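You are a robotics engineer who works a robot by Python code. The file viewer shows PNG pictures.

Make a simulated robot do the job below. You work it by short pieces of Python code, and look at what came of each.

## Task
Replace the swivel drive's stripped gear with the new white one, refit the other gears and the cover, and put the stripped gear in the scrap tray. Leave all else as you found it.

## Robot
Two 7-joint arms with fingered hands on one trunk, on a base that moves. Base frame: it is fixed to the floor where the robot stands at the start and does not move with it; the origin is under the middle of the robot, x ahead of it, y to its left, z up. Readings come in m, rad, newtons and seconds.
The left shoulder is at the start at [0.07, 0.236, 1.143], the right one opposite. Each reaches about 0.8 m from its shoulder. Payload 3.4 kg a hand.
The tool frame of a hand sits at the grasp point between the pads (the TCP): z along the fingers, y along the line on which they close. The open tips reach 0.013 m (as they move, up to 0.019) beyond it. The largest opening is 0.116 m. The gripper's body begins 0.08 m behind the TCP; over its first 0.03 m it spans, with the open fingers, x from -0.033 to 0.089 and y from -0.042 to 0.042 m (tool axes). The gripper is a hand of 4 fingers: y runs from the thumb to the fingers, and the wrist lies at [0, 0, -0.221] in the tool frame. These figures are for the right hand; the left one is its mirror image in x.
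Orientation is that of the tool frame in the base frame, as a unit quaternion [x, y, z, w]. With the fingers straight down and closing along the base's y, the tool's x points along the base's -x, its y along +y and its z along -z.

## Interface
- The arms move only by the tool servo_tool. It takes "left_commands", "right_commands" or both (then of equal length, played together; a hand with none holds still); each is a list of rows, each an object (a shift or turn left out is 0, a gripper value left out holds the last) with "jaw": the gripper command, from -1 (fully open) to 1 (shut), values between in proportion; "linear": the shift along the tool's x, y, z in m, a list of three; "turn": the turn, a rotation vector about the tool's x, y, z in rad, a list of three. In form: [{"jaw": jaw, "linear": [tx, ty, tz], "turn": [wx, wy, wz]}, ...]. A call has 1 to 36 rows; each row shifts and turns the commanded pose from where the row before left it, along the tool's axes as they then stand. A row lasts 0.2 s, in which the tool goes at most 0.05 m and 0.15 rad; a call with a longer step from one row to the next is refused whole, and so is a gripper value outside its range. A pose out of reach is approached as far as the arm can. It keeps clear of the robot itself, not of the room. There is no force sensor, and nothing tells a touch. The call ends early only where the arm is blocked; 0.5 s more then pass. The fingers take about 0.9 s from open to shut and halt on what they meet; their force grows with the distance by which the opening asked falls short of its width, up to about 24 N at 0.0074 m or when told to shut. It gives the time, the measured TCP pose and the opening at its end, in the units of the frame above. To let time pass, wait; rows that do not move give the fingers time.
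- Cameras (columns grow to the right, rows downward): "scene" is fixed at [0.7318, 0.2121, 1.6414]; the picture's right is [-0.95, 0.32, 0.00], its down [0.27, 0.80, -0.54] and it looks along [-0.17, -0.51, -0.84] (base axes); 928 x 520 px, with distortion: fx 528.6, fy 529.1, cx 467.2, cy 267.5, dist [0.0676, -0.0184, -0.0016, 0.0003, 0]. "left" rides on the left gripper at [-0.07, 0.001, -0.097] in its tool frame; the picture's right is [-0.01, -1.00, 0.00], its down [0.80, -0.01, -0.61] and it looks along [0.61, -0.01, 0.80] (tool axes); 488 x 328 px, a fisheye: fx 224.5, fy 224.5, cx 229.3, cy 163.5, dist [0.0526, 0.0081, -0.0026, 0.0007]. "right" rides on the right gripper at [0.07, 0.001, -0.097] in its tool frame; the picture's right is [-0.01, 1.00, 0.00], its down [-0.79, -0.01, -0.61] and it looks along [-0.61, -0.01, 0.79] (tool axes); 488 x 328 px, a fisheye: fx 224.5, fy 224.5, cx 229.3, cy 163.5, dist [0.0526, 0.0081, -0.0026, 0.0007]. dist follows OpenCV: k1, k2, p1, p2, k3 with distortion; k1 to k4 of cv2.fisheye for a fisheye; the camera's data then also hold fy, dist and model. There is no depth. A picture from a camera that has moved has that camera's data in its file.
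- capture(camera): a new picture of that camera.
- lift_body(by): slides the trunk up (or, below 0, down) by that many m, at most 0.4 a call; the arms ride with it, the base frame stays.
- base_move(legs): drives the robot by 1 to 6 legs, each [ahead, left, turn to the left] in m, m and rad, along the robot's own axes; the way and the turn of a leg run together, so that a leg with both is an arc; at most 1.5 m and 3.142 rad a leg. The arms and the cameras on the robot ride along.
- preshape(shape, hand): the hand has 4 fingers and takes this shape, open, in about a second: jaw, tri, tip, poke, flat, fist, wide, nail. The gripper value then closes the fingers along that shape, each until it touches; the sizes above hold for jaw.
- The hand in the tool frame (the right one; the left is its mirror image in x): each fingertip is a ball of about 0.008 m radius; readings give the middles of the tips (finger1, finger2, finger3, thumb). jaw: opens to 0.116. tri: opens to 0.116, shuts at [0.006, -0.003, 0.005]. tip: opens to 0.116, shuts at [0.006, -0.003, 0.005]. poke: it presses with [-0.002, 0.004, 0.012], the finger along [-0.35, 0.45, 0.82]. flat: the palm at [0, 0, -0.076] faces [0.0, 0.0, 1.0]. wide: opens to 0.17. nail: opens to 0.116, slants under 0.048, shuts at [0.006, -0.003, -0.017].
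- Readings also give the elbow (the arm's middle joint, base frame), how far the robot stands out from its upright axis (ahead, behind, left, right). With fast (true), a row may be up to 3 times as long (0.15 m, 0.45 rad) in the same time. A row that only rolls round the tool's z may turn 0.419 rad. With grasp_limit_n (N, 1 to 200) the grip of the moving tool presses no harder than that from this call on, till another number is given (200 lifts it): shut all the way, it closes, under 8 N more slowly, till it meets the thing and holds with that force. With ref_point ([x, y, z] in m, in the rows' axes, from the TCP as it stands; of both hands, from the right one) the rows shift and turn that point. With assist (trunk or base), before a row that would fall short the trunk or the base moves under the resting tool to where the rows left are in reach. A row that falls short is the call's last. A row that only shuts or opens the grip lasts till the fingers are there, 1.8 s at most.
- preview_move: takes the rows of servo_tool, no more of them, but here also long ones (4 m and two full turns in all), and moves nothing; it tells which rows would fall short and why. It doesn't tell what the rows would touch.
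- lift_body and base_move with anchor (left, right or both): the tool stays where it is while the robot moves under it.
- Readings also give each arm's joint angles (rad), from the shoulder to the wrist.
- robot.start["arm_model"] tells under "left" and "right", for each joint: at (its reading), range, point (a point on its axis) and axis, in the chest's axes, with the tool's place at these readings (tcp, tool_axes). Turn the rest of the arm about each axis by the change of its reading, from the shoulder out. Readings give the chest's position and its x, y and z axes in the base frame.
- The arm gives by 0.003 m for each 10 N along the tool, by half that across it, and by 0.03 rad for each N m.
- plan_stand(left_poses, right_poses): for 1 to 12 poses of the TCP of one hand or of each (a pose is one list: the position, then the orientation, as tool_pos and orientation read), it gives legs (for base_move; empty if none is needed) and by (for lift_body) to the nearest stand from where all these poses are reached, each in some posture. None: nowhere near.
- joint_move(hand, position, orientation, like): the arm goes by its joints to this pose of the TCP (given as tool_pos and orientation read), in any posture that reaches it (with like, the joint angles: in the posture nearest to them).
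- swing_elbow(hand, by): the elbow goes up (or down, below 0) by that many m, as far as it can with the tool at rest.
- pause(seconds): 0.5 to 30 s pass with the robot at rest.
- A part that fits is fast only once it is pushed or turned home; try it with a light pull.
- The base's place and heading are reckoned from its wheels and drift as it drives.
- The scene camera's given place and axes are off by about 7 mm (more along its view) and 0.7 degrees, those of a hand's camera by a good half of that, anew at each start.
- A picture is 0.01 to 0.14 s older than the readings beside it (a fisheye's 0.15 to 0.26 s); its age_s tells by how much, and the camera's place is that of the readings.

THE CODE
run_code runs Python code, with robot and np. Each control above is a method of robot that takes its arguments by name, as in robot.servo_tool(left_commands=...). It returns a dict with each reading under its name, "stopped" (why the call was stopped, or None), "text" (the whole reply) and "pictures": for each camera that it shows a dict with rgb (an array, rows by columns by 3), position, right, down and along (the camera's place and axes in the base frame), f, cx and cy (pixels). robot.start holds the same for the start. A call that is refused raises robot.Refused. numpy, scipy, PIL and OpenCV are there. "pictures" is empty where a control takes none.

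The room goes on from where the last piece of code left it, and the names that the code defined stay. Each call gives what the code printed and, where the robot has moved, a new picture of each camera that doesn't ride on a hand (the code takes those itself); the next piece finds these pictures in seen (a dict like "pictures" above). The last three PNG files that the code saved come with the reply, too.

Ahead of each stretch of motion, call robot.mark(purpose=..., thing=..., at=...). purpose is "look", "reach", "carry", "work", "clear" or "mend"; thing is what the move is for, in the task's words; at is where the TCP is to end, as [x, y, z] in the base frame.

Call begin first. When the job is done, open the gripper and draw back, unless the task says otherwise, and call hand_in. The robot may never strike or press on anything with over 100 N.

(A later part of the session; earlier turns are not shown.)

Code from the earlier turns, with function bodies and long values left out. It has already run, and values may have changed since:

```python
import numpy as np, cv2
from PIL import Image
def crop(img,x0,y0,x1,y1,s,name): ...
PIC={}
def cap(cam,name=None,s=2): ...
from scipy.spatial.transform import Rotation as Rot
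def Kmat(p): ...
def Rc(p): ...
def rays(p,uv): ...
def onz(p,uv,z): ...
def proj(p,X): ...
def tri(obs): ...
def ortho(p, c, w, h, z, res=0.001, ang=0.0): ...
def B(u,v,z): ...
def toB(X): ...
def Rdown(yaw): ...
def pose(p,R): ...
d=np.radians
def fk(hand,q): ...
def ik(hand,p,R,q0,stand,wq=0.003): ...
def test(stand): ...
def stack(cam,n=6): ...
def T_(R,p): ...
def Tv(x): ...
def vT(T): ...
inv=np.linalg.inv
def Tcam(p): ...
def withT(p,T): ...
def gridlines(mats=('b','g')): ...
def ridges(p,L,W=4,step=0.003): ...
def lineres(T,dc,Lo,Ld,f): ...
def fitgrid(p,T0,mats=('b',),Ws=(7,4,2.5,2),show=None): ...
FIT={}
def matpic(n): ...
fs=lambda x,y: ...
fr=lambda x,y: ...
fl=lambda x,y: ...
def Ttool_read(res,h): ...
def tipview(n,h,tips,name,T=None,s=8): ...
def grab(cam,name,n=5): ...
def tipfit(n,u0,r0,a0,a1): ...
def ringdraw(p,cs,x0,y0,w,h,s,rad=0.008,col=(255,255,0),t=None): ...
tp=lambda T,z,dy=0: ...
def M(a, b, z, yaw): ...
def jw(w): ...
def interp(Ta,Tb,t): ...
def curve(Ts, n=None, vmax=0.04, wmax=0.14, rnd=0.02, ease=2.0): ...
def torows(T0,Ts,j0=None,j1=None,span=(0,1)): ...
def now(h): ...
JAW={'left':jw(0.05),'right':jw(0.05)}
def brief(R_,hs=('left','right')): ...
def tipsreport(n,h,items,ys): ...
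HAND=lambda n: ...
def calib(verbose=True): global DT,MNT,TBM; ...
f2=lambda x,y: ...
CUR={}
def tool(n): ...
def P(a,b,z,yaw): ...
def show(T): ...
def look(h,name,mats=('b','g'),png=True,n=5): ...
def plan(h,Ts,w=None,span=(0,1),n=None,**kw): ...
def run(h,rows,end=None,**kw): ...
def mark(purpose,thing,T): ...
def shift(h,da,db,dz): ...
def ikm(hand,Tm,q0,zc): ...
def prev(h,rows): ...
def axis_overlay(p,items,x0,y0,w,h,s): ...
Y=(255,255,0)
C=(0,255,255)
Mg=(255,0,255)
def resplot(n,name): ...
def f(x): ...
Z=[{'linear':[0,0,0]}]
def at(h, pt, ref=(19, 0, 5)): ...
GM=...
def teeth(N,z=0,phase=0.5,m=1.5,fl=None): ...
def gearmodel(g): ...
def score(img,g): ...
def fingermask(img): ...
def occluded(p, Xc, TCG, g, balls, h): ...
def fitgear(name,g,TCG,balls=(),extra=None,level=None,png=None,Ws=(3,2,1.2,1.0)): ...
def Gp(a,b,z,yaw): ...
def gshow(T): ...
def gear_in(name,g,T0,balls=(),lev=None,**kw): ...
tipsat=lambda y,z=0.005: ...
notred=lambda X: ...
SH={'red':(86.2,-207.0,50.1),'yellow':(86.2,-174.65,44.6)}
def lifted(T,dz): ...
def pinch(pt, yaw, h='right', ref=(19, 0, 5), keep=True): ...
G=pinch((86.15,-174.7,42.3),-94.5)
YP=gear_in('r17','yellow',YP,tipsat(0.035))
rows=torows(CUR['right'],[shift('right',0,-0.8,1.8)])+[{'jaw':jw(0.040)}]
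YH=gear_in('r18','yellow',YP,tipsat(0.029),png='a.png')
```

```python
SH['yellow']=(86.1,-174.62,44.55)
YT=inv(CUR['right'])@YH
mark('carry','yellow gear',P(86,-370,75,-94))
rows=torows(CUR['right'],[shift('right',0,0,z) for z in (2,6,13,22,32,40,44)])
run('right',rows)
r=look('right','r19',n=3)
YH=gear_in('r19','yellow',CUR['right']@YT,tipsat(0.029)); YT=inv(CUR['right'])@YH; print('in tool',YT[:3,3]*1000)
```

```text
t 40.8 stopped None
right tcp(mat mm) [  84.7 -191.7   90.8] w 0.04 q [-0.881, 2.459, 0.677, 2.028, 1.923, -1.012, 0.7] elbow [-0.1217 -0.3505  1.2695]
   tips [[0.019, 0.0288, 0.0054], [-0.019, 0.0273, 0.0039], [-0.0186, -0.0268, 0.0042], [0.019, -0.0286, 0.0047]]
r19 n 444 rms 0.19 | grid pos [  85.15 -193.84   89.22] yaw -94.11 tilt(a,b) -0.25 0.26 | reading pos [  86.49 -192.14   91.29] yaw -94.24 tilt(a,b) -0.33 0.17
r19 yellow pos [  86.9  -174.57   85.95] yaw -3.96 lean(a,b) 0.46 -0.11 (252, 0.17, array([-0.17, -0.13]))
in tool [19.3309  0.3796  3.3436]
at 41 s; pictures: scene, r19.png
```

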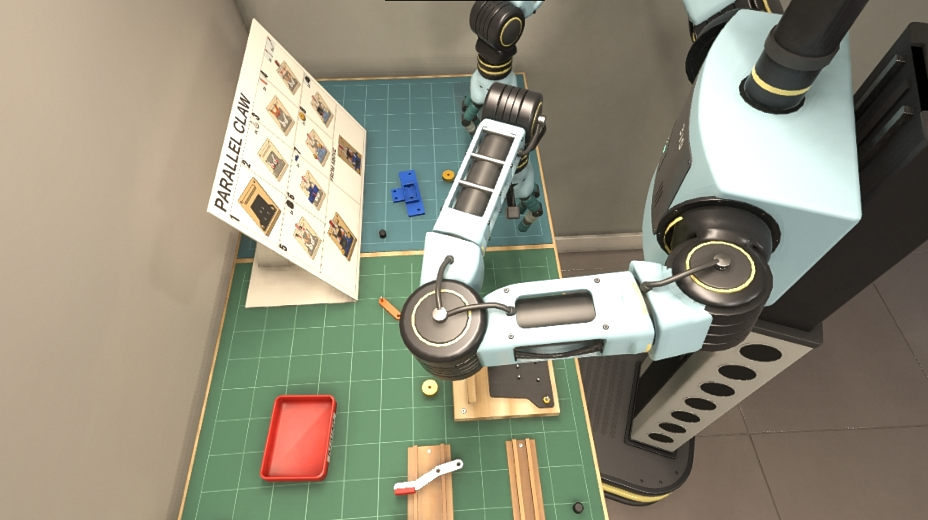

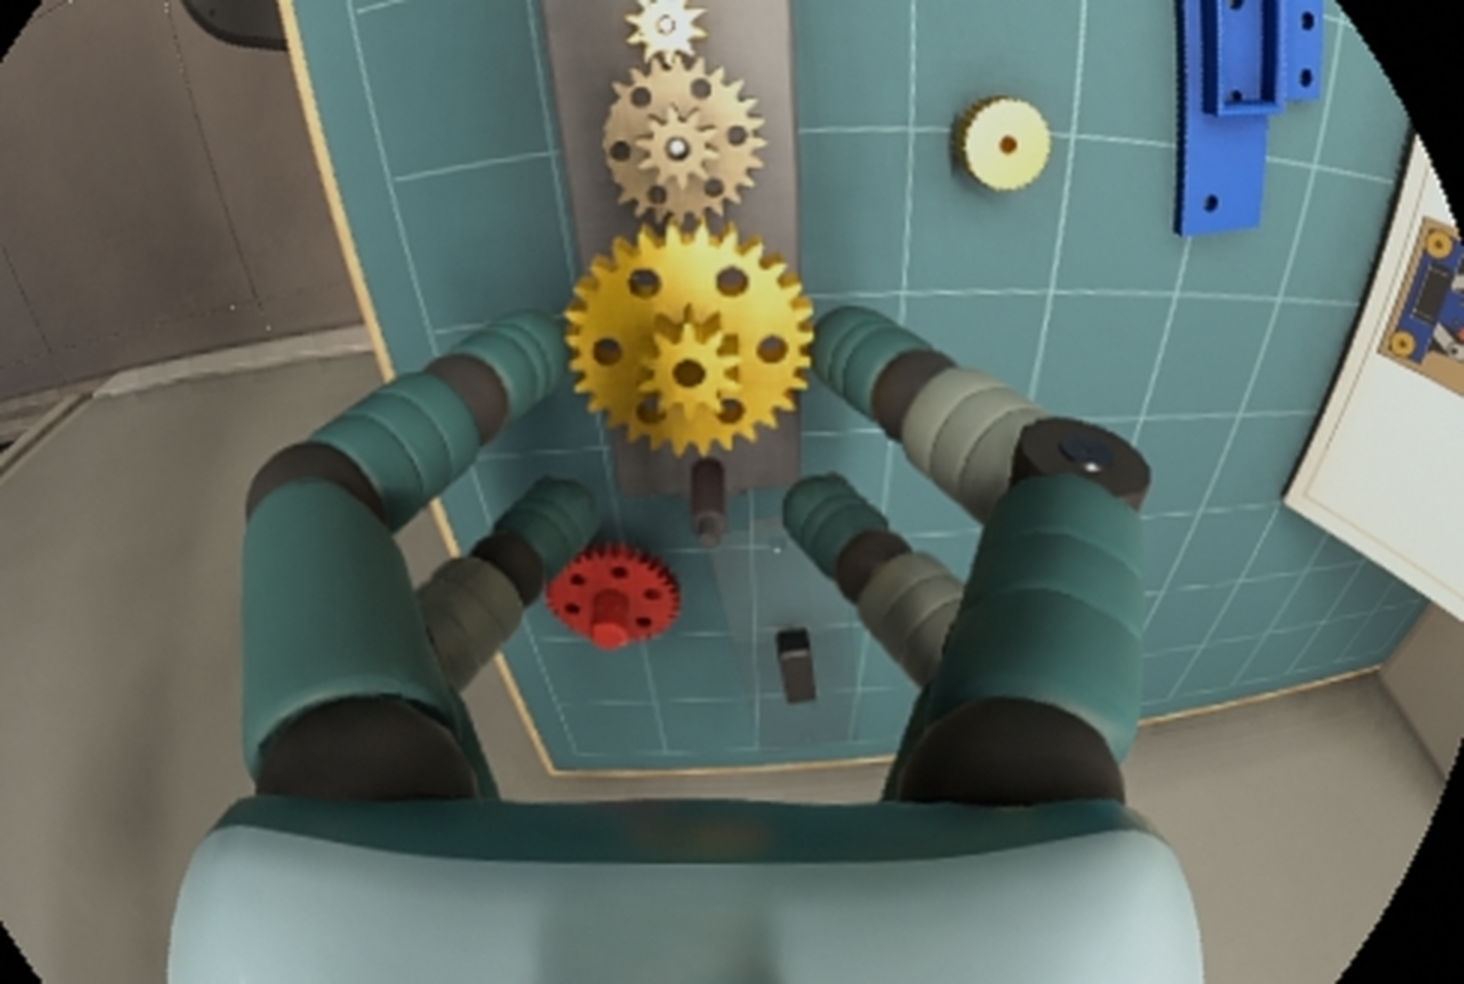

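```python
CUR['right'][2,3]=0.0912
WAIT=pinch((86,-350,80),-94.1)
CUR['left']=tool('l2')
LG=P(86.3,-165,85,90)
cr=curve([CUR['right'],lifted(WAIT,6)],n=9); cl=curve([CUR['left'],P(88,-80,115,90),LG],n=10,rnd=0.03)
cr=[CUR['right']]+cr+[cr[-1]]*3; cl=[CUR['left']]*2+cl+[cl[-1]]
rr=torows(CUR['right'],cr); rr[0]['jaw']=jw(0.034); rl=torows(CUR['left'],cl,-1,jw(0.048),span=(0.1,0.7))
rr+=Z; rl+=Z
print(len(rr),len(rl),robot.preview_move(left_commands=rl,right_commands=rr)['text'])
```

```text
14 14 every row is in reach
left fingertips at the last pose, as now bent (base frame): [[0.41, -0.471, 0.882], [0.4, -0.508, 0.882], [0.464, -0.525, 0.881], [0.474, -0.488, 0.882]]
right fingertips at the last pose, as now bent (base frame): [[0.417, -0.687, 0.889], [0.402, -0.723, 0.89], [0.351, -0.705, 0.891], [0.362, -0.668, 0.89]]
at 41 s; pictures: scene
```

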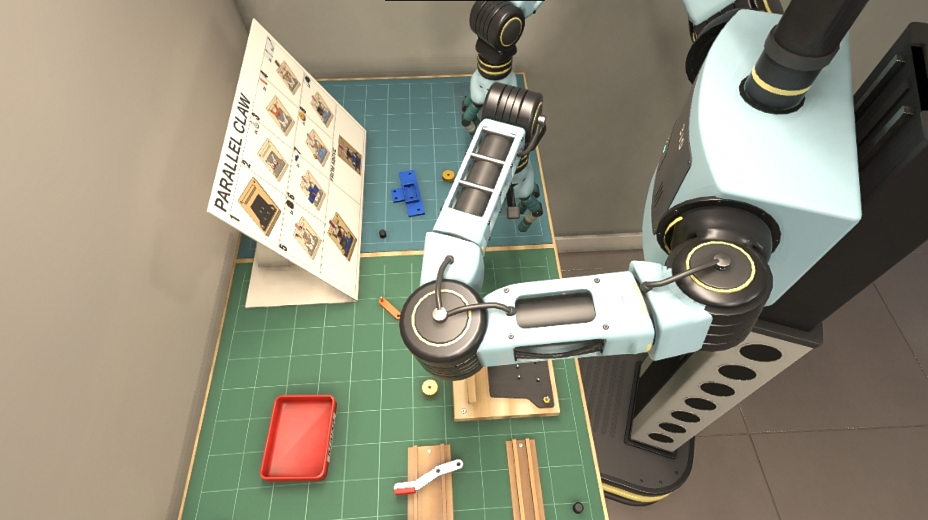

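```python
mark('reach','stripped gear',P(86.3,-165,22,90))
R_=robot.preshape(shape='nail',hand='left'); brief(R_); JAW['left']=-1
R_=robot.servo_tool(left_commands=rl,right_commands=rr); brief(R_); print('short' in R_['text'])
JAW['left']=jw(0.048); JAW['right']=jw(0.034)
r=look('right','r20',n=3)
YH=gear_in('r20','yellow',CUR['right']@YT,tipsat(0.029)); YT=inv(CUR['right'])@YH; print('in tool',YT[:3,3]*1000)
l=look('left','l3',n=5)
```

```text
t 41.7 stopped None
left tcp(mat mm) [ 90.2  47.6 124. ] w 0.1151 q [1.386, 0.496, -1.395, 2.135, -1.663, 1.724, 1.993] elbow [0.2049 0.3152 1.1005]
   tips [[-0.0187, 0.0647, 0.005], [0.0192, 0.0651, 0.0046], [0.0194, -0.0651, 0.0051], [-0.0193, -0.0649, 0.006]]
right tcp(mat mm) [  84.4 -191.3   90.9] w 0.04 q [-0.88, 2.459, 0.677, 2.03, 1.925, -1.014, 0.7] elbow [-0.1238 -0.3493  1.2723]
   tips [[0.019, 0.0288, 0.0054], [-0.019, 0.0273, 0.0039], [-0.0186, -0.0268, 0.0042], [0.019, -0.0286, 0.0047]]
t 46.3 stopped None
left tcp(mat mm) [  84.2 -162.3   82.7] w 0.0474 q [1.41, -0.284, -1.506, 1.105, -1.765, 1.606, 1.756] elbow [0.1321 0.1187 1.1055]
   tips [[-0.019, 0.0291, -0.0133], [0.0191, 0.0279, -0.0141], [0.0186, -0.0286, -0.0134], [-0.0191, -0.0295, -0.0134]]
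right tcp(mat mm) [  82.1 -367.8   92.8] w 0.034 q [-0.885, 2.197, 0.565, 1.676, 1.943, -1.148, 0.15] elbow [-0.177  -0.3885  1.2345]
   tips [[0.0184, 0.0281, 0.0047], [-0.0191, 0.0145, 0.0018], [-0.0193, -0.0143, 0.0023], [0.0188, -0.0263, 0.005]]
False
r20 n 391 rms 0.17 | grid pos [  84.09 -369.1    92.3 ] yaw -94.18 tilt(a,b) -0.35 0.19 | reading pos [  83.74 -368.     93.11] yaw -94.16 tilt(a,b) -0.35 0.13
r20 yellow pos [  85.84 -349.85   88.61] yaw -4.37 lean(a,b) 0.67 0.29 (248, 0.18, array([-0.22, -0.19]))
in tool [19.3154  0.3596  3.7413]
l3 n 371 rms 0.17 | grid pos [  85.72 -163.25   83.6 ] yaw 89.96 tilt(a,b) 0.36 0.39 | reading pos [  84.33 -162.28   83.51] yaw 89.96 tilt(a,b) 0.43 0.28
at 46 s; pictures: scene, r20.png, l3.png
```

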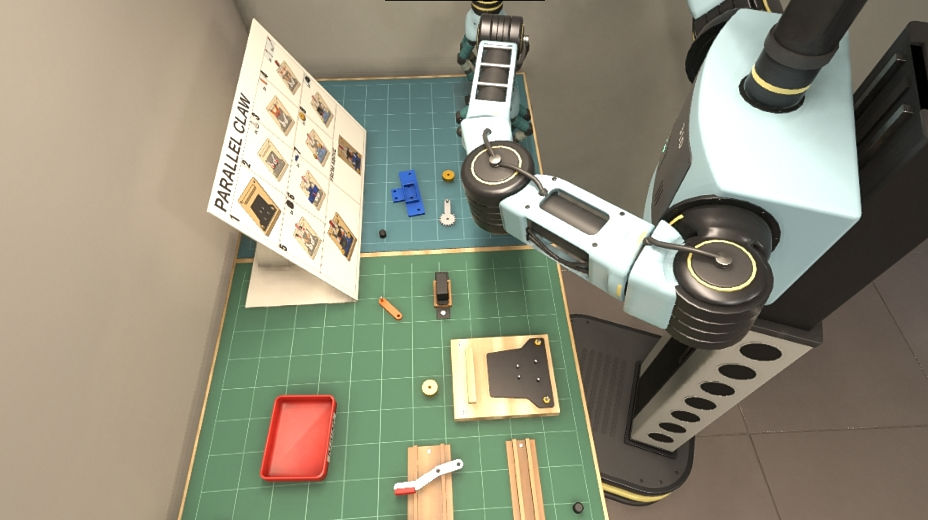

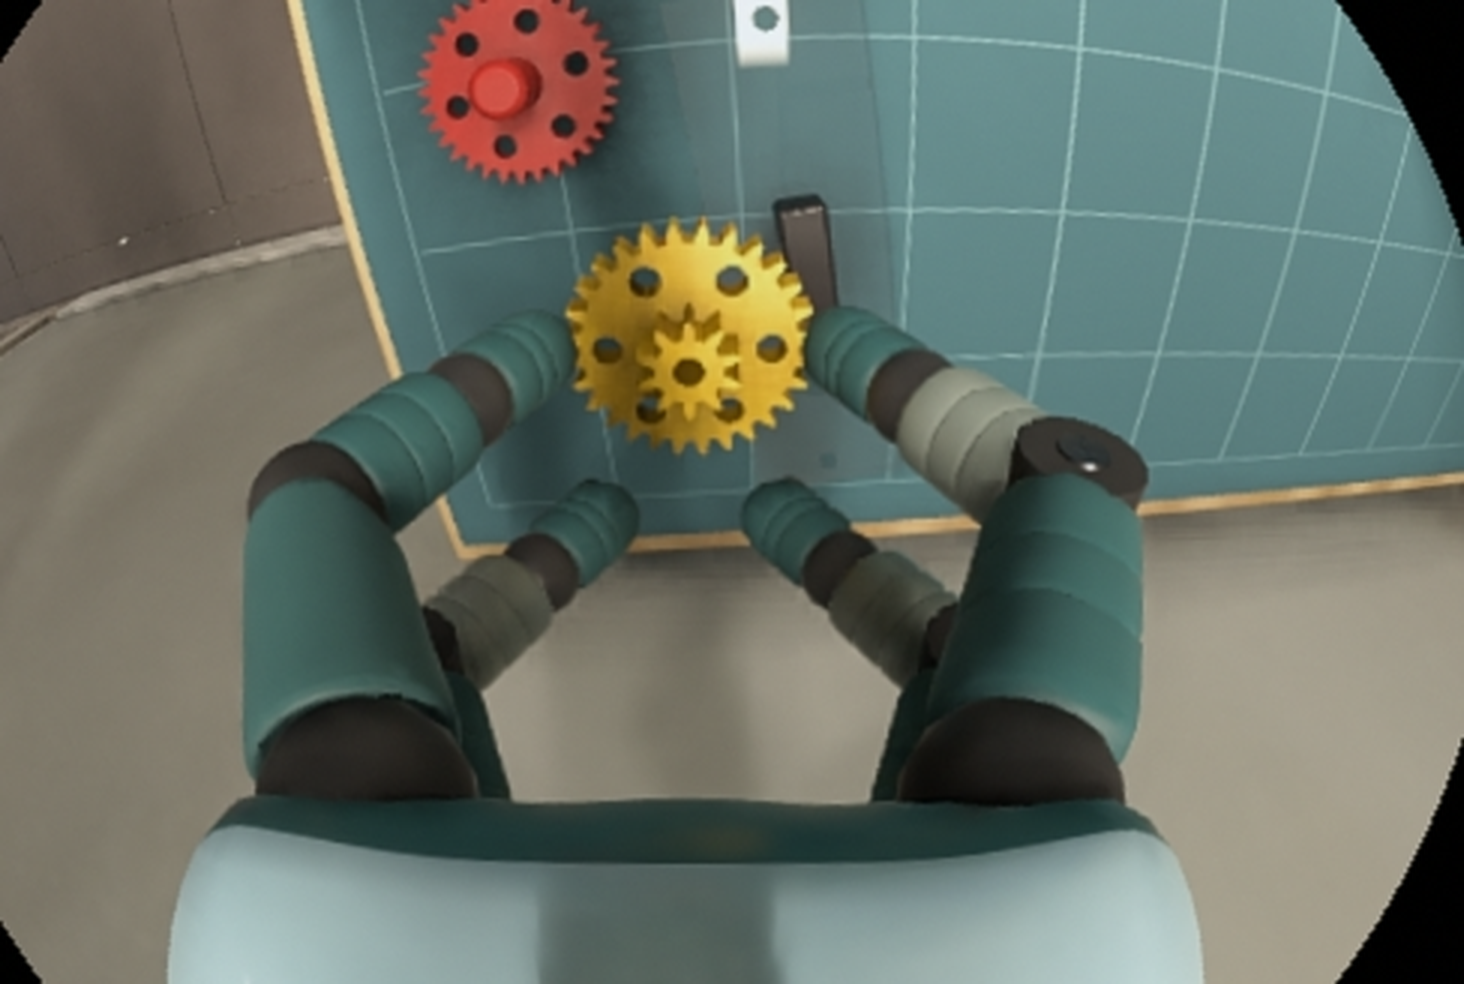

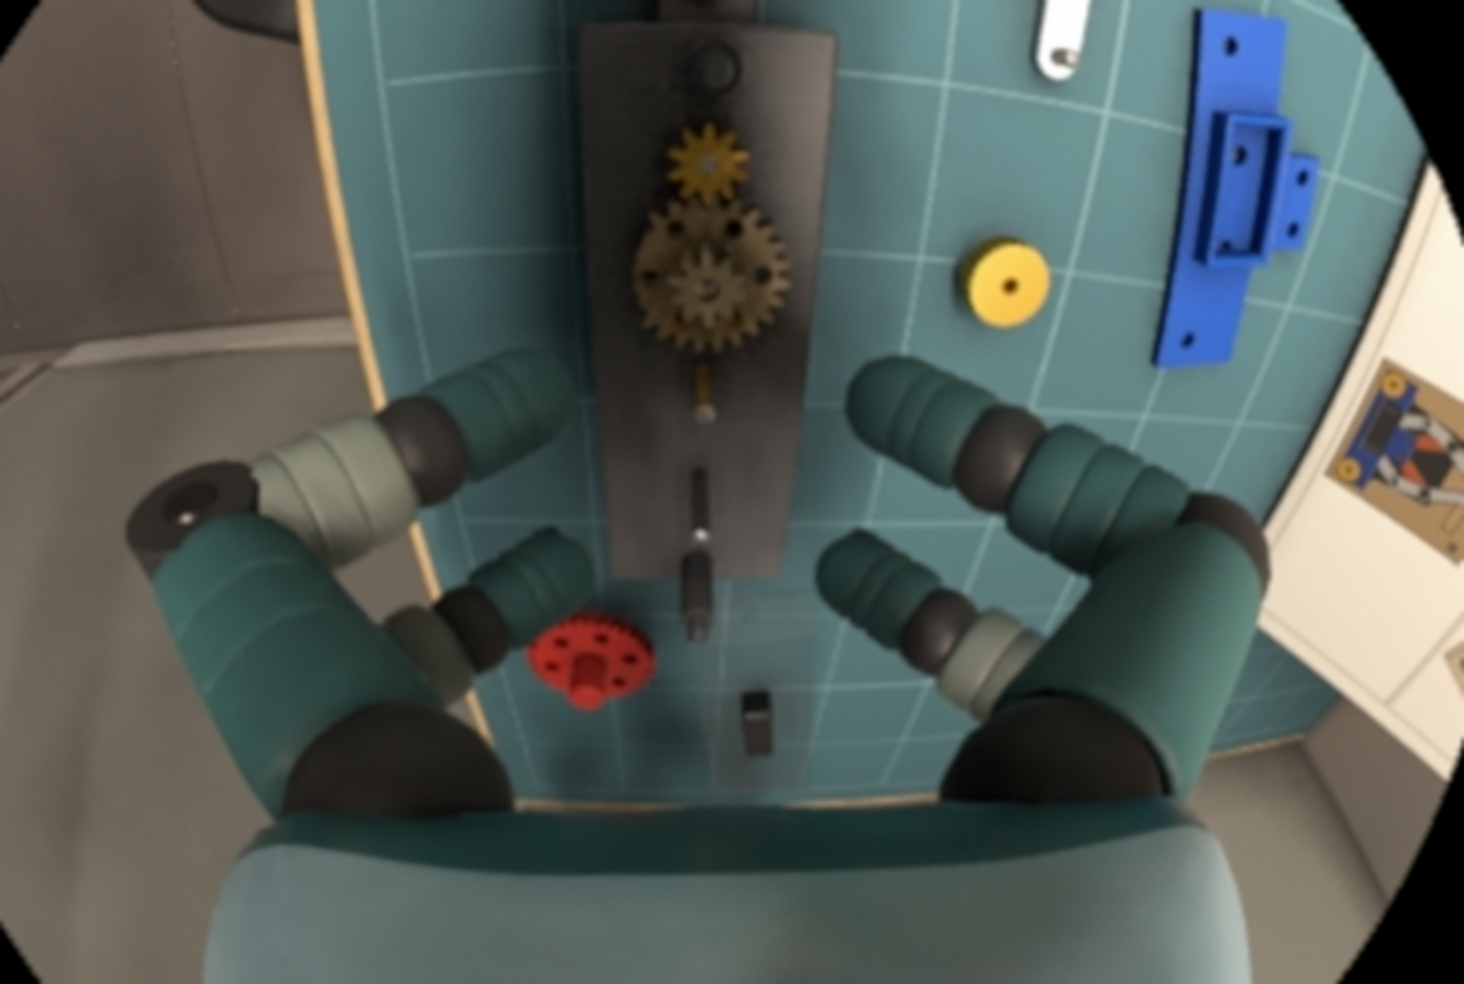

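```python
def tri_rays(L):
    A=np.zeros((3,3)); b=np.zeros(3)
    for o,X in L:
        dv=(X-o)/np.linalg.norm(X-o); Mx=np.eye(3)-np.outer(dv,dv); A+=Mx; b+=Mx@o
    X0=np.linalg.solve(A,b); return X0*1000,[round(float(np.linalg.norm(np.cross(X0-o,(X-o)/np.linalg.norm(X-o))))*1000,2) for o,X in L]
strip=lambda X:((X[:,0]>-12)|(np.hypot(X[:,0],X[:,1])<15.6))
L=[]
for n,ex,yaw in [('l3',strip,2.8),('r19',lambda X:strip(X)&(X[:,1]>-13),2.8),('r17',lambda X:strip(X)&(X[:,1]>-5),2.8),('r16',lambda X:strip(X)&(X[:,1]>-5),2.8),('r9',lambda X:strip(X)&(X[:,1]>-5),0),('r3',lambda X:strip(X)&(X[:,1]>-5),0),('l1',lambda X:strip(X)&(X[:,1]>-5),0),('r0',lambda X:strip(X)&(X[:,1]>-5),0)]:
    try:
        T=gear_in(n,'beige',Gp(86.3,-145.9,37.3,yaw),extra=ex,lev=0.1,png='a.png' if n=='l3' else None); L.append((FIT[n][0][:3,3],T[:3,3]))
    except Exception as e: print(n,e)
print(tri_rays(L[:-1]))
f3=lambda x,y:((x+.5)/3-.5,(y+.5)/3-.5)
print('red shaft tip',tri([(matpic('r16'),f3(697,493)),(matpic('r17'),f3(703,547)),(matpic('r18'),f3(701,540)),(matpic('l3'),f3(701,534))]))
l=matpic('l3')
t=axis_overlay(l,[(86.1,-174.6,28,2,Y),(86.1,-174.6,50,2,C),(86.2,-206.9,28,2,Y),(86.2,-206.9,54,2,C),(86.1,-241,54.5,4.7,C),(86.1,-99.1,54.5,4.7,C),(86.1,-99.1,60.5,3,Mg),(86.1,-120.3,37.5,9,Mg)],185,5,100,215,6)
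t2=axis_overlay(matpic('r17'),[(86.2,-206.9,28,2,Y),(86.2,-206.9,54,2,C),(86.1,-241,54.5,4.7,C),(86.1,-241,60.5,3,Mg),(86.1,-120.3,37.5,9,Mg)],180,0,100,235,6)[:1290]
Image.fromarray(np.hstack([np.clip(255*(t/255.)**0.7,0,255).astype(np.uint8),t2])).save('b.png')
```

```text
l3 beige pos [  86.5  -145.27   38.75] yaw 2.99 lean(a,b) -0.05 -0.02 (173, 0.21, array([ 0.51, -0.03]))
r19 beige pos [  86.55 -145.73   39.32] yaw 2.97 lean(a,b) 0.01 -0.01 (178, 0.14, array([ 0.04, -0.3 ]))
r17 beige pos [  86.59 -145.71   38.09] yaw 2.90 lean(a,b) 0.03 -0.02 (135, 0.15, array([-0.01, -0.4 ]))
r16 beige pos [  86.57 -145.67   38.9 ] yaw 2.81 lean(a,b) 0.03 -0.00 (138, 0.14, array([ 0.02, -0.42]))
r9 beige pos [  86.3  -145.98   38.76] yaw -0.20 lean(a,b) -0.00 -0.00 (55, 0.12, array([ 0.02, -0.33]))
r3 beige pos [  86.32 -145.3    38.62] yaw -0.05 lean(a,b) 0.00 0.01 (129, 0.17, array([ 0. , -0.4]))
l1 beige pos [  87.12 -145.17   39.  ] yaw -0.21 lean(a,b) 0.01 -0.01 (110, 0.14, array([0.3 , 0.06]))
r0 beige pos [  84.16 -145.84   39.01] yaw -0.31 lean(a,b) 0.01 -0.01 (93, 0.18, array([0.09, 0.16]))
(array([  86.4319, -145.8962,   37.2794]), [0.16, 0.13, 0.12, 0.14, 0.17, 0.17, 0.15])
red shaft tip (array([ 0.0865, -0.2068,  0.0567]), [array([-0.3, -0.2]), array([-0. , -0.1]), array([ 0.2, -0.5]), array([0.1, 0.5])])
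at 46 s; pictures: a.png, b.png
```

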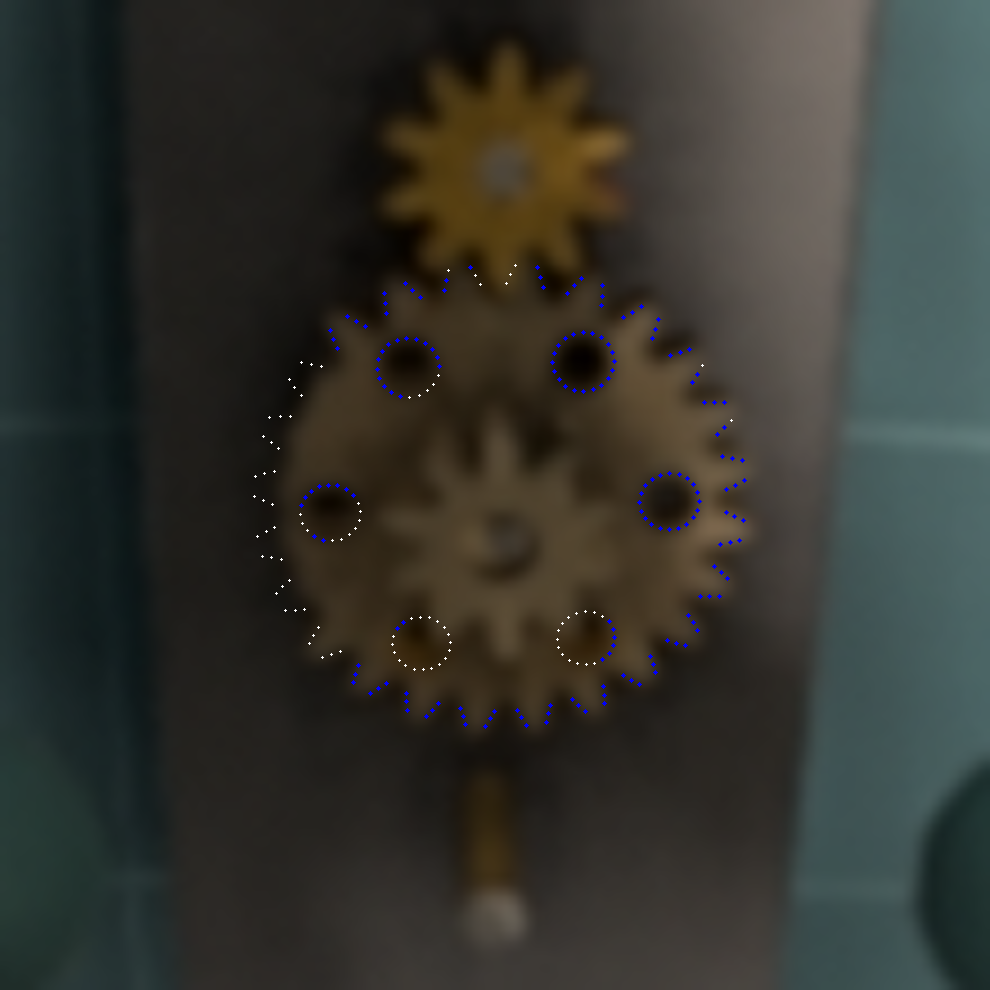

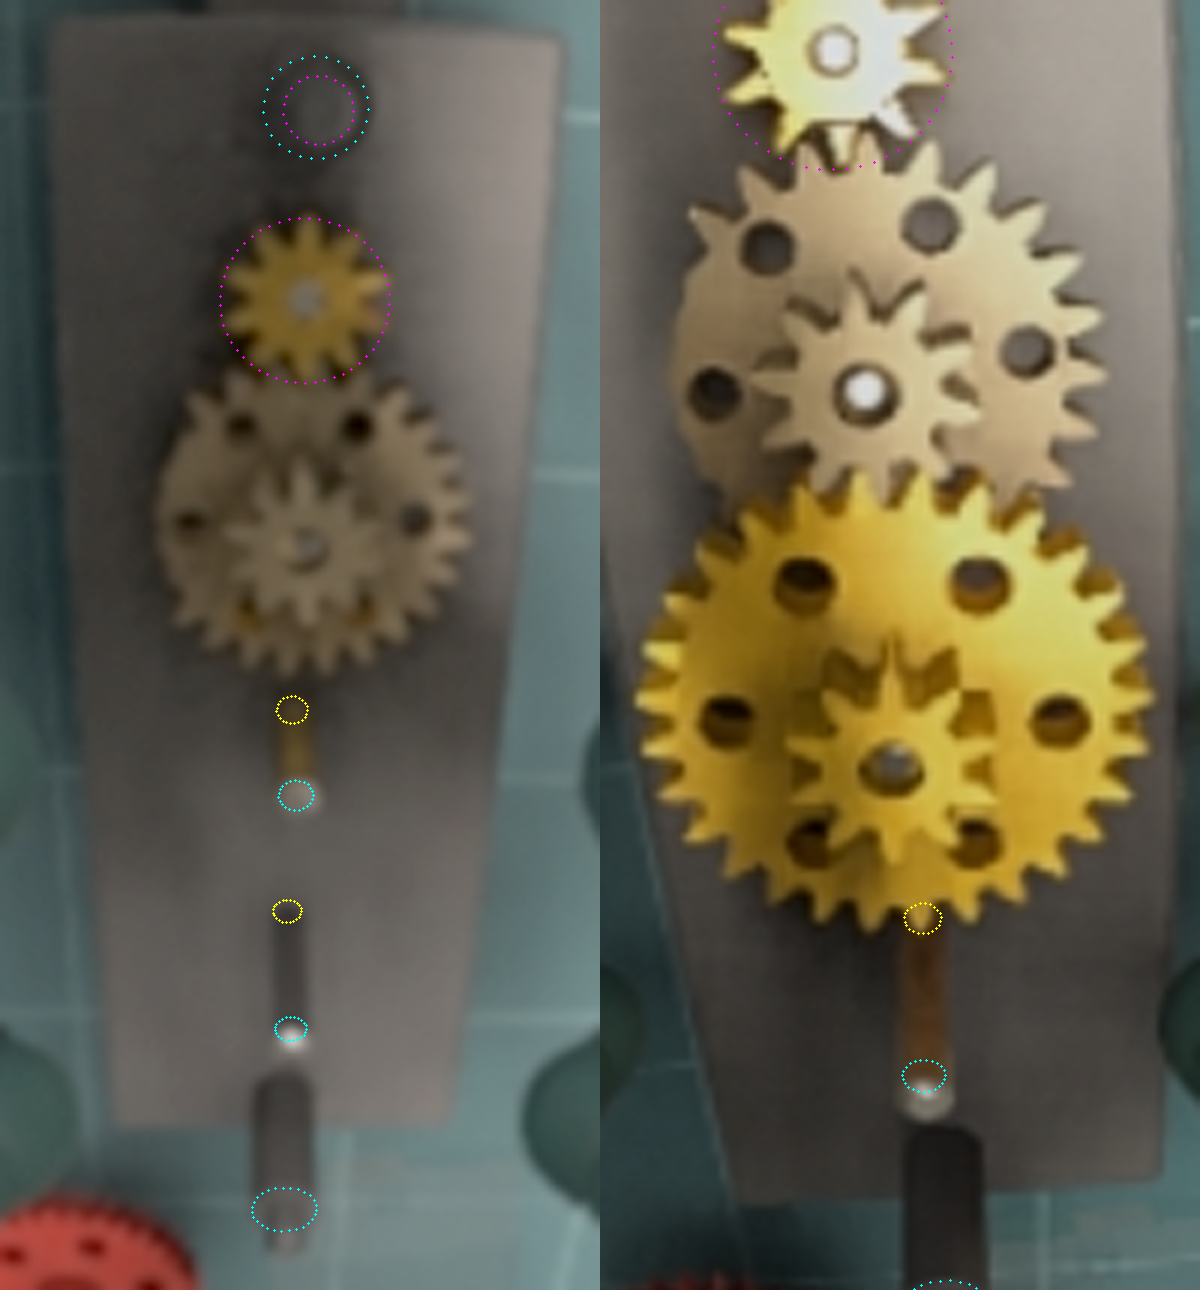

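```python
GM['beige']['rh']=12.93
SH['beige']=(86.43,-145.9,37.3)
def onx(n,uv,x):
    p=withT(PIC[n],MNT[HAND(n)]); dv=rays(p,[f3(*uv)])[0]; o=p['position']; return np.round((o+dv*(x-o[0])/dv[0])*1000,1)
print('l3 far +y: dip',onx('l3',(470,630),0.019),'tip',onx('l3',(553,570),0.019),'bump',onx('l3',(549,529),0.015),onx('l3',(549,529),0.016))
print('l3 far -y: dip',onx('l3',(938,631),0.019),'tip',onx('l3',(855,571),0.019),'bump',onx('l3',(860,531),0.015))
print('l3 near +y: pip',onx('l3',(205,530),-0.019),'dip',onx('l3',(420,450),-0.019),'tip',onx('l3',(526,398),-0.019))
print('l3 near -y: dip',onx('l3',(1003,458),-0.019),'tip',onx('l3',(896,405),-0.019))
print('r11 far: dip',onx('r11',(530,565),-0.019),'tip',onx('r11',(590,511),-0.019),'bump',onx('r11',(577,475),-0.015))
print('r11 near: dip',onx('r11',(503,390),0.019),'tip',onx('r11',(568,348),0.019))
im=PIC['l3']['rgb']; t=cv2.resize(im[105:235,120:350],None,fx=6,fy=6,interpolation=cv2.INTER_CUBIC); Image.fromarray(np.clip(255*(t/255.)**0.6*1.1,0,255).astype(np.uint8)).save('a.png')
s=grab('scene','s3',6); crop(s['rgb'],440,40,560,170,8,'b.png')
```

```text
l3 far +y: dip [ 19.   41.  -27.4] tip [ 19.   28.4 -11.9] bump [15.  29.9 -4.7] [16.  30.2 -3.5]
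l3 far -y: dip [ 19.  -41.4 -26.9] tip [ 19.  -28.8 -11.4] bump [ 15.  -30.5  -4.3]
l3 near +y: pip [-19.   66.1 -45.8] dip [-19.   40.7 -27.7] tip [-19.   28.2 -13.6]
l3 near -y: dip [-19.  -41.2 -27.7] tip [-19.  -28.5 -14. ]
r11 far: dip [-19.  -31.1 -10.4] tip [-19.  -21.1   6.1] bump [-15.  -24.5  13.6]
r11 near: dip [ 19.  -29.8  -9.1] tip [ 19.  -21.3   5.8]
at 46 s; pictures: a.png, b.png
```

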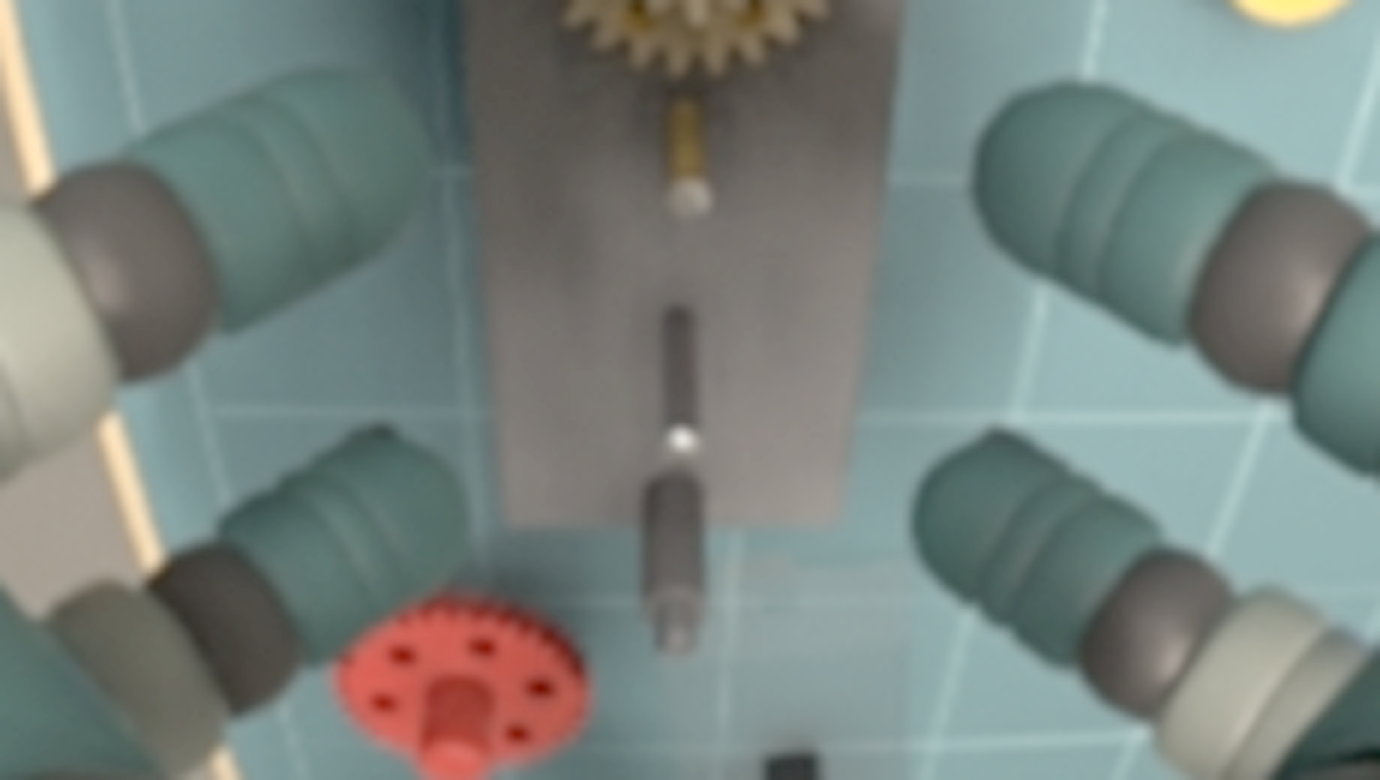

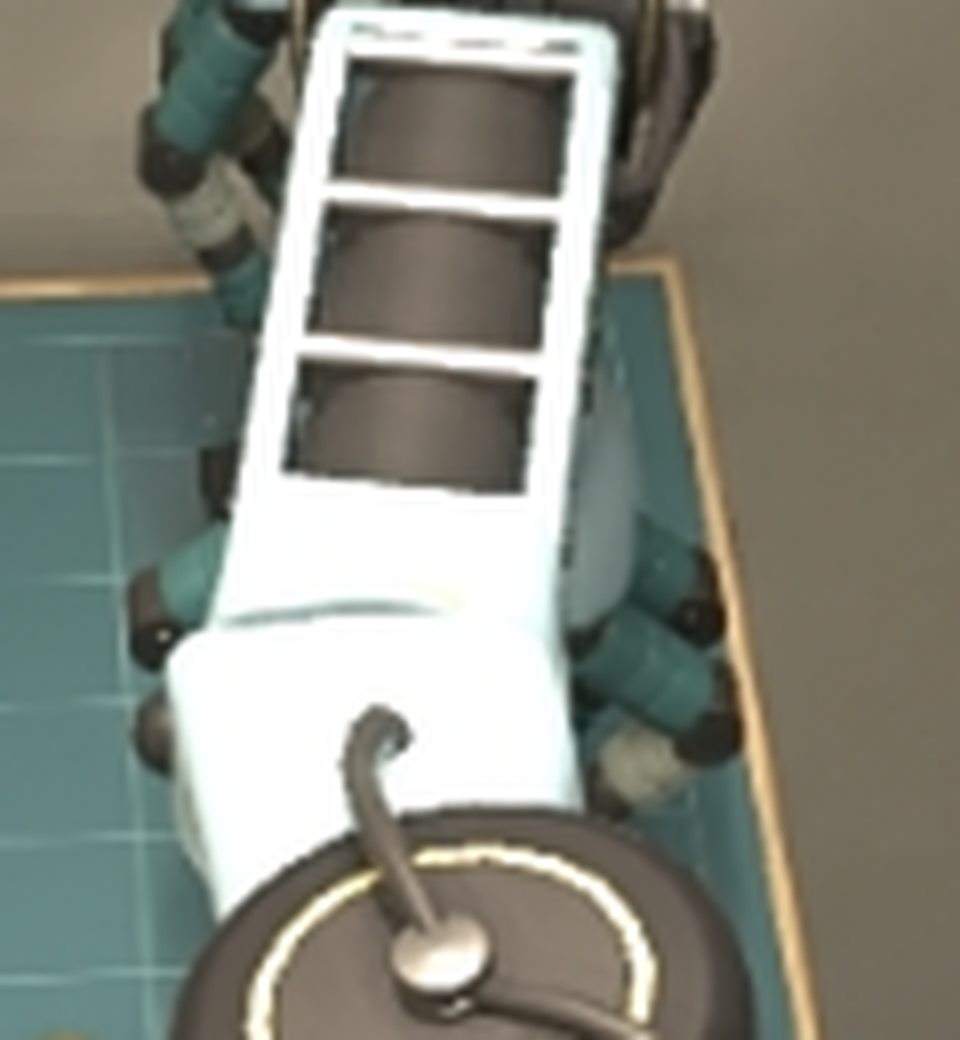

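```python
LREF=(-19,0,-13.6)
G=pinch((87.9,-145.9,42.5),92.9,'left',LREF); print(show(G))
rows=plan('left',[G],vmax=0.018)+Z+Z
if prev('left',rows): run('left',rows)
l=look('left','l4',n=5)
print('pinch point',(CUR['left']@np.r_[np.array(LREF)/1000,1])[:3]*1000)
ltips=lambda y,z=-0.0136:[(-0.019,y,z),(-0.019,-y,z),(0.019,y,z),(0.019,-y,z)]
BP=gear_in('l4','beige',Gp(*SH['beige'],2.9),ltips(0.0288),extra=strip,png='a.png')
```

```text
pos [  88.94 -164.78   28.77] yaw 92.90 tilt(a,b) 0.34 0.41
preview: every row is in reach
t 48.5 stopped None
left tcp(mat mm) [  88.1 -165.7   28.1] w 0.0474 q [1.319, -0.302, -1.581, 1.026, -1.813, 1.506, 1.766] elbow [0.1181 0.1176 1.0826]
   tips [[-0.019, 0.0291, -0.0133], [0.0191, 0.0279, -0.0141], [0.0186, -0.0286, -0.0134], [-0.0191, -0.0295, -0.0134]]
l4 n 252 rms 0.17 | grid pos [  88.68 -165.43   28.76] yaw 92.92 tilt(a,b) 0.05 0.09 | reading pos [  88.11 -165.44   28.62] yaw 92.90 tilt(a,b) 0.15 0.03
pinch point [  87.7032 -146.4728   42.3926]
l4 beige pos [  86.57 -145.78   36.94] yaw 2.90 lean(a,b) 0.19 -0.05 (137, 0.17, array([ 0.19, -0.  ]))
at 49 s; pictures: scene, l4.png, a.png
```

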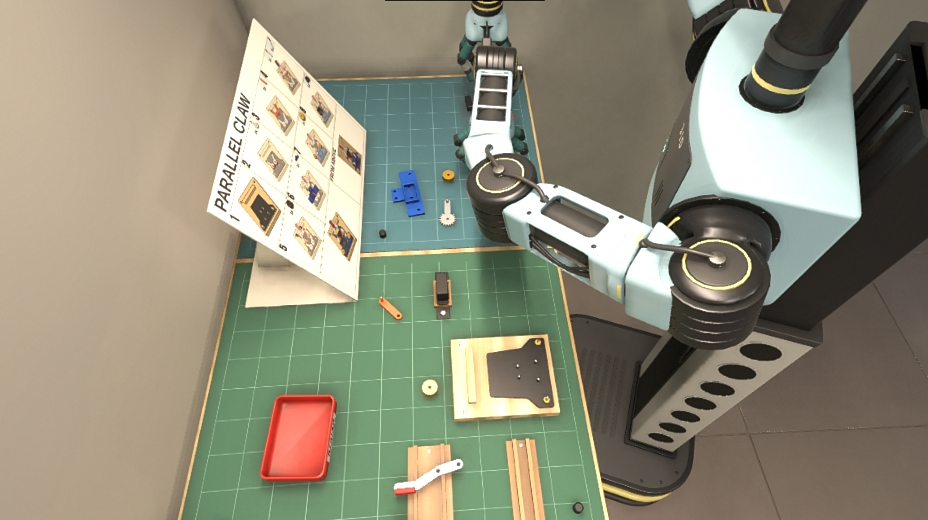

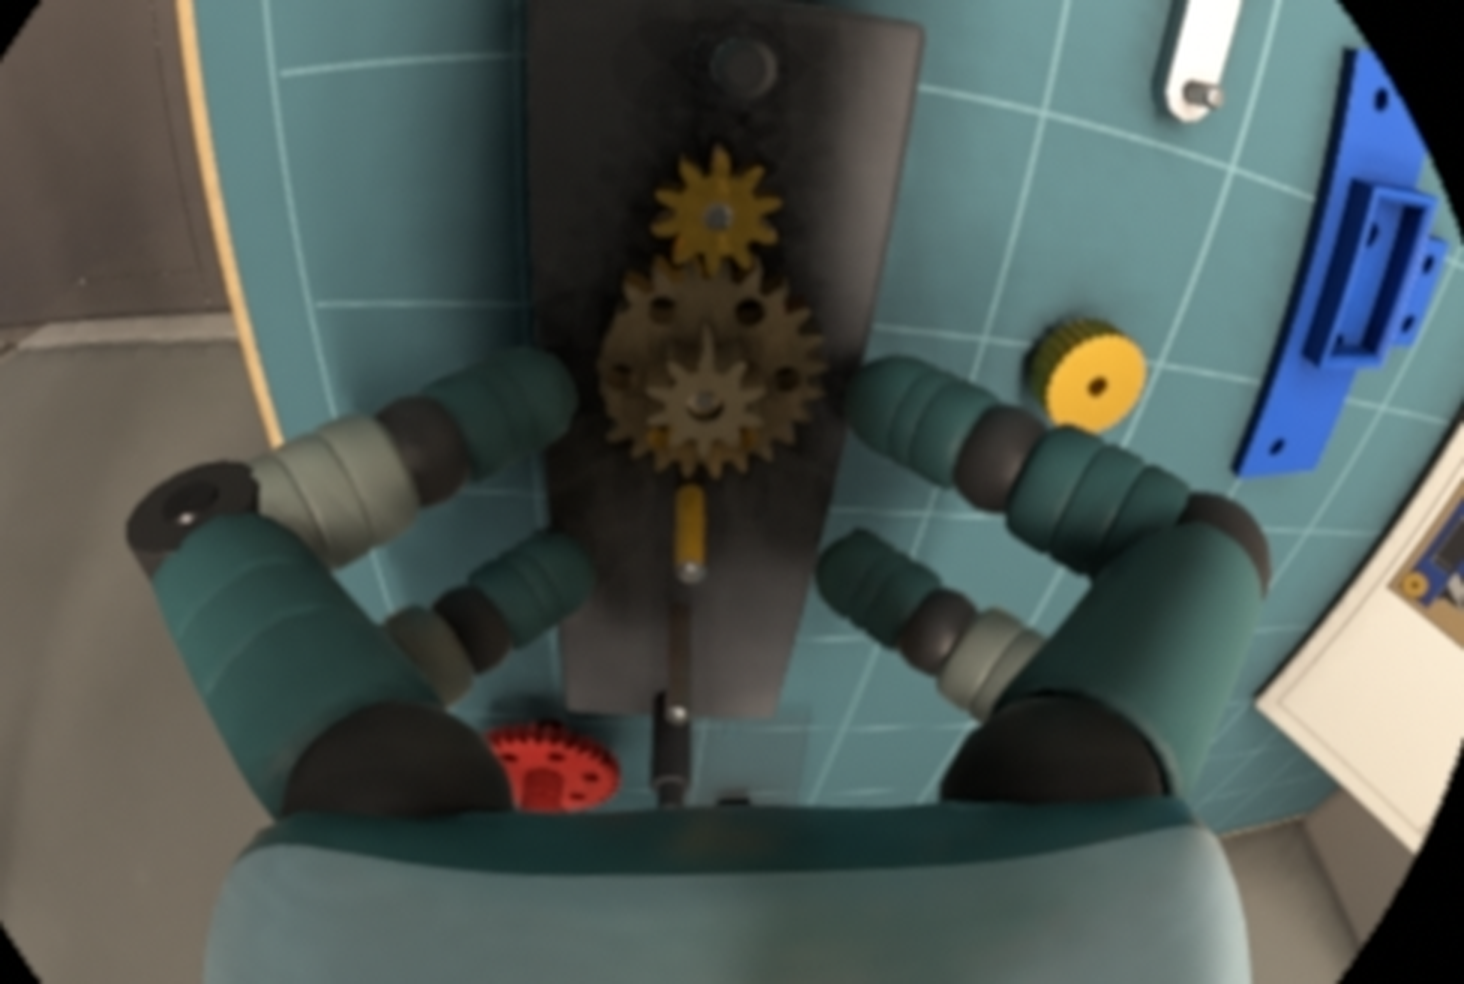

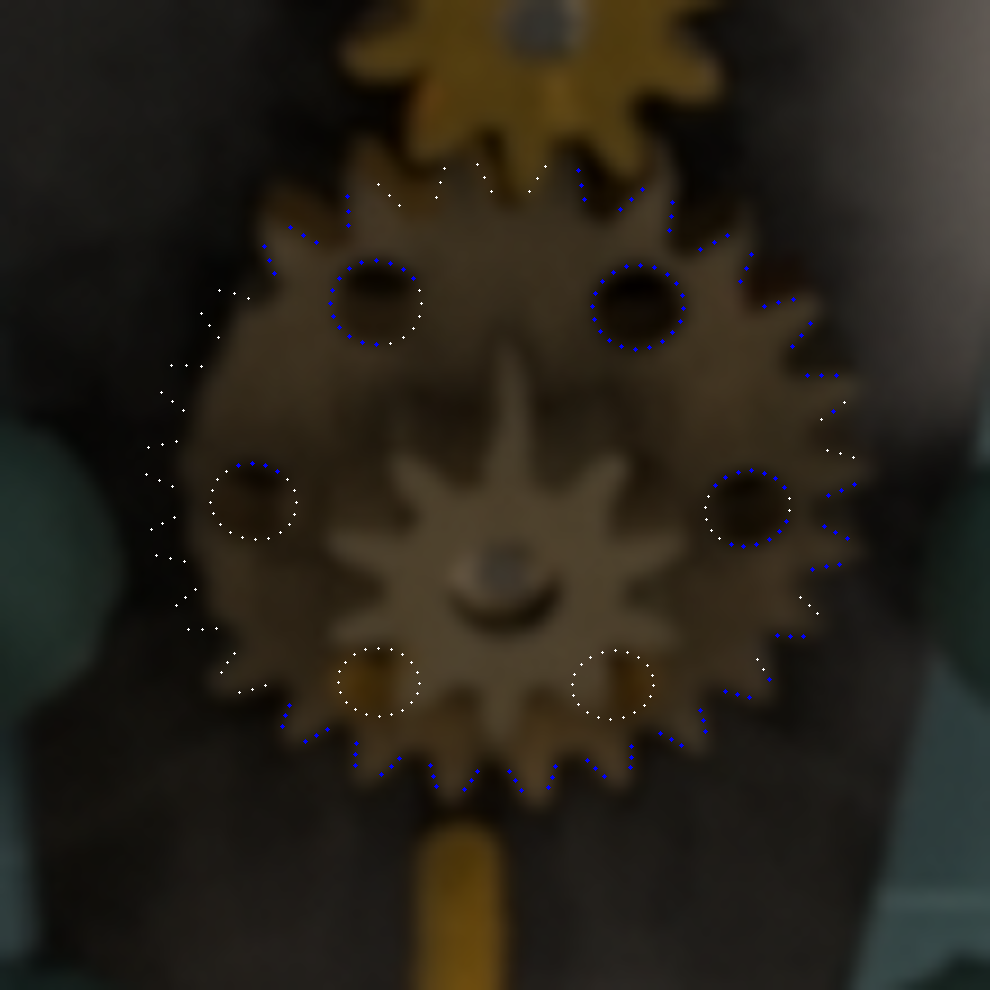

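```python
rows=torows(CUR['left'],[shift('left',0.2,0.6,-3.2)])+Z+[{'jaw':1.0}]
run('left',rows,grasp_limit_n=6)
l=look('left','l5',n=6)
BH=gear_in('l5','beige',BP,ltips(0.024,-0.0145),extra=strip,png='a.png'); BT=inv(CUR['left'])@BH; print('in tool',BT[:3,3]*1000)
```

```text
t 50.5 stopped None
left tcp(mat mm) [  88.  -164.8   26. ] w 0.0224 q [1.314, -0.304, -1.587, 1.023, -1.815, 1.501, 1.765] elbow [0.1181 0.1165 1.0817]
   tips [[-0.0186, 0.0209, -0.0167], [0.0194, 0.0129, -0.0177], [0.0192, -0.013, -0.017], [-0.0182, -0.0224, -0.0182]]
l5 n 232 rms 0.15 | grid pos [  88.18 -165.14   26.1 ] yaw 92.92 tilt(a,b) 0.07 0.15 | reading pos [  86.65 -164.2    25.41] yaw 92.93 tilt(a,b) 0.15 0.20
l5 beige pos [  86.28 -145.34   37.7 ] yaw 0.77 lean(a,b) 0.60 -0.11 (91, 0.18, array([ 0.37, -0.1 ]))
in tool [-19.9031   0.8703 -11.551 ]
at 51 s; pictures: scene, l5.png, a.png
```

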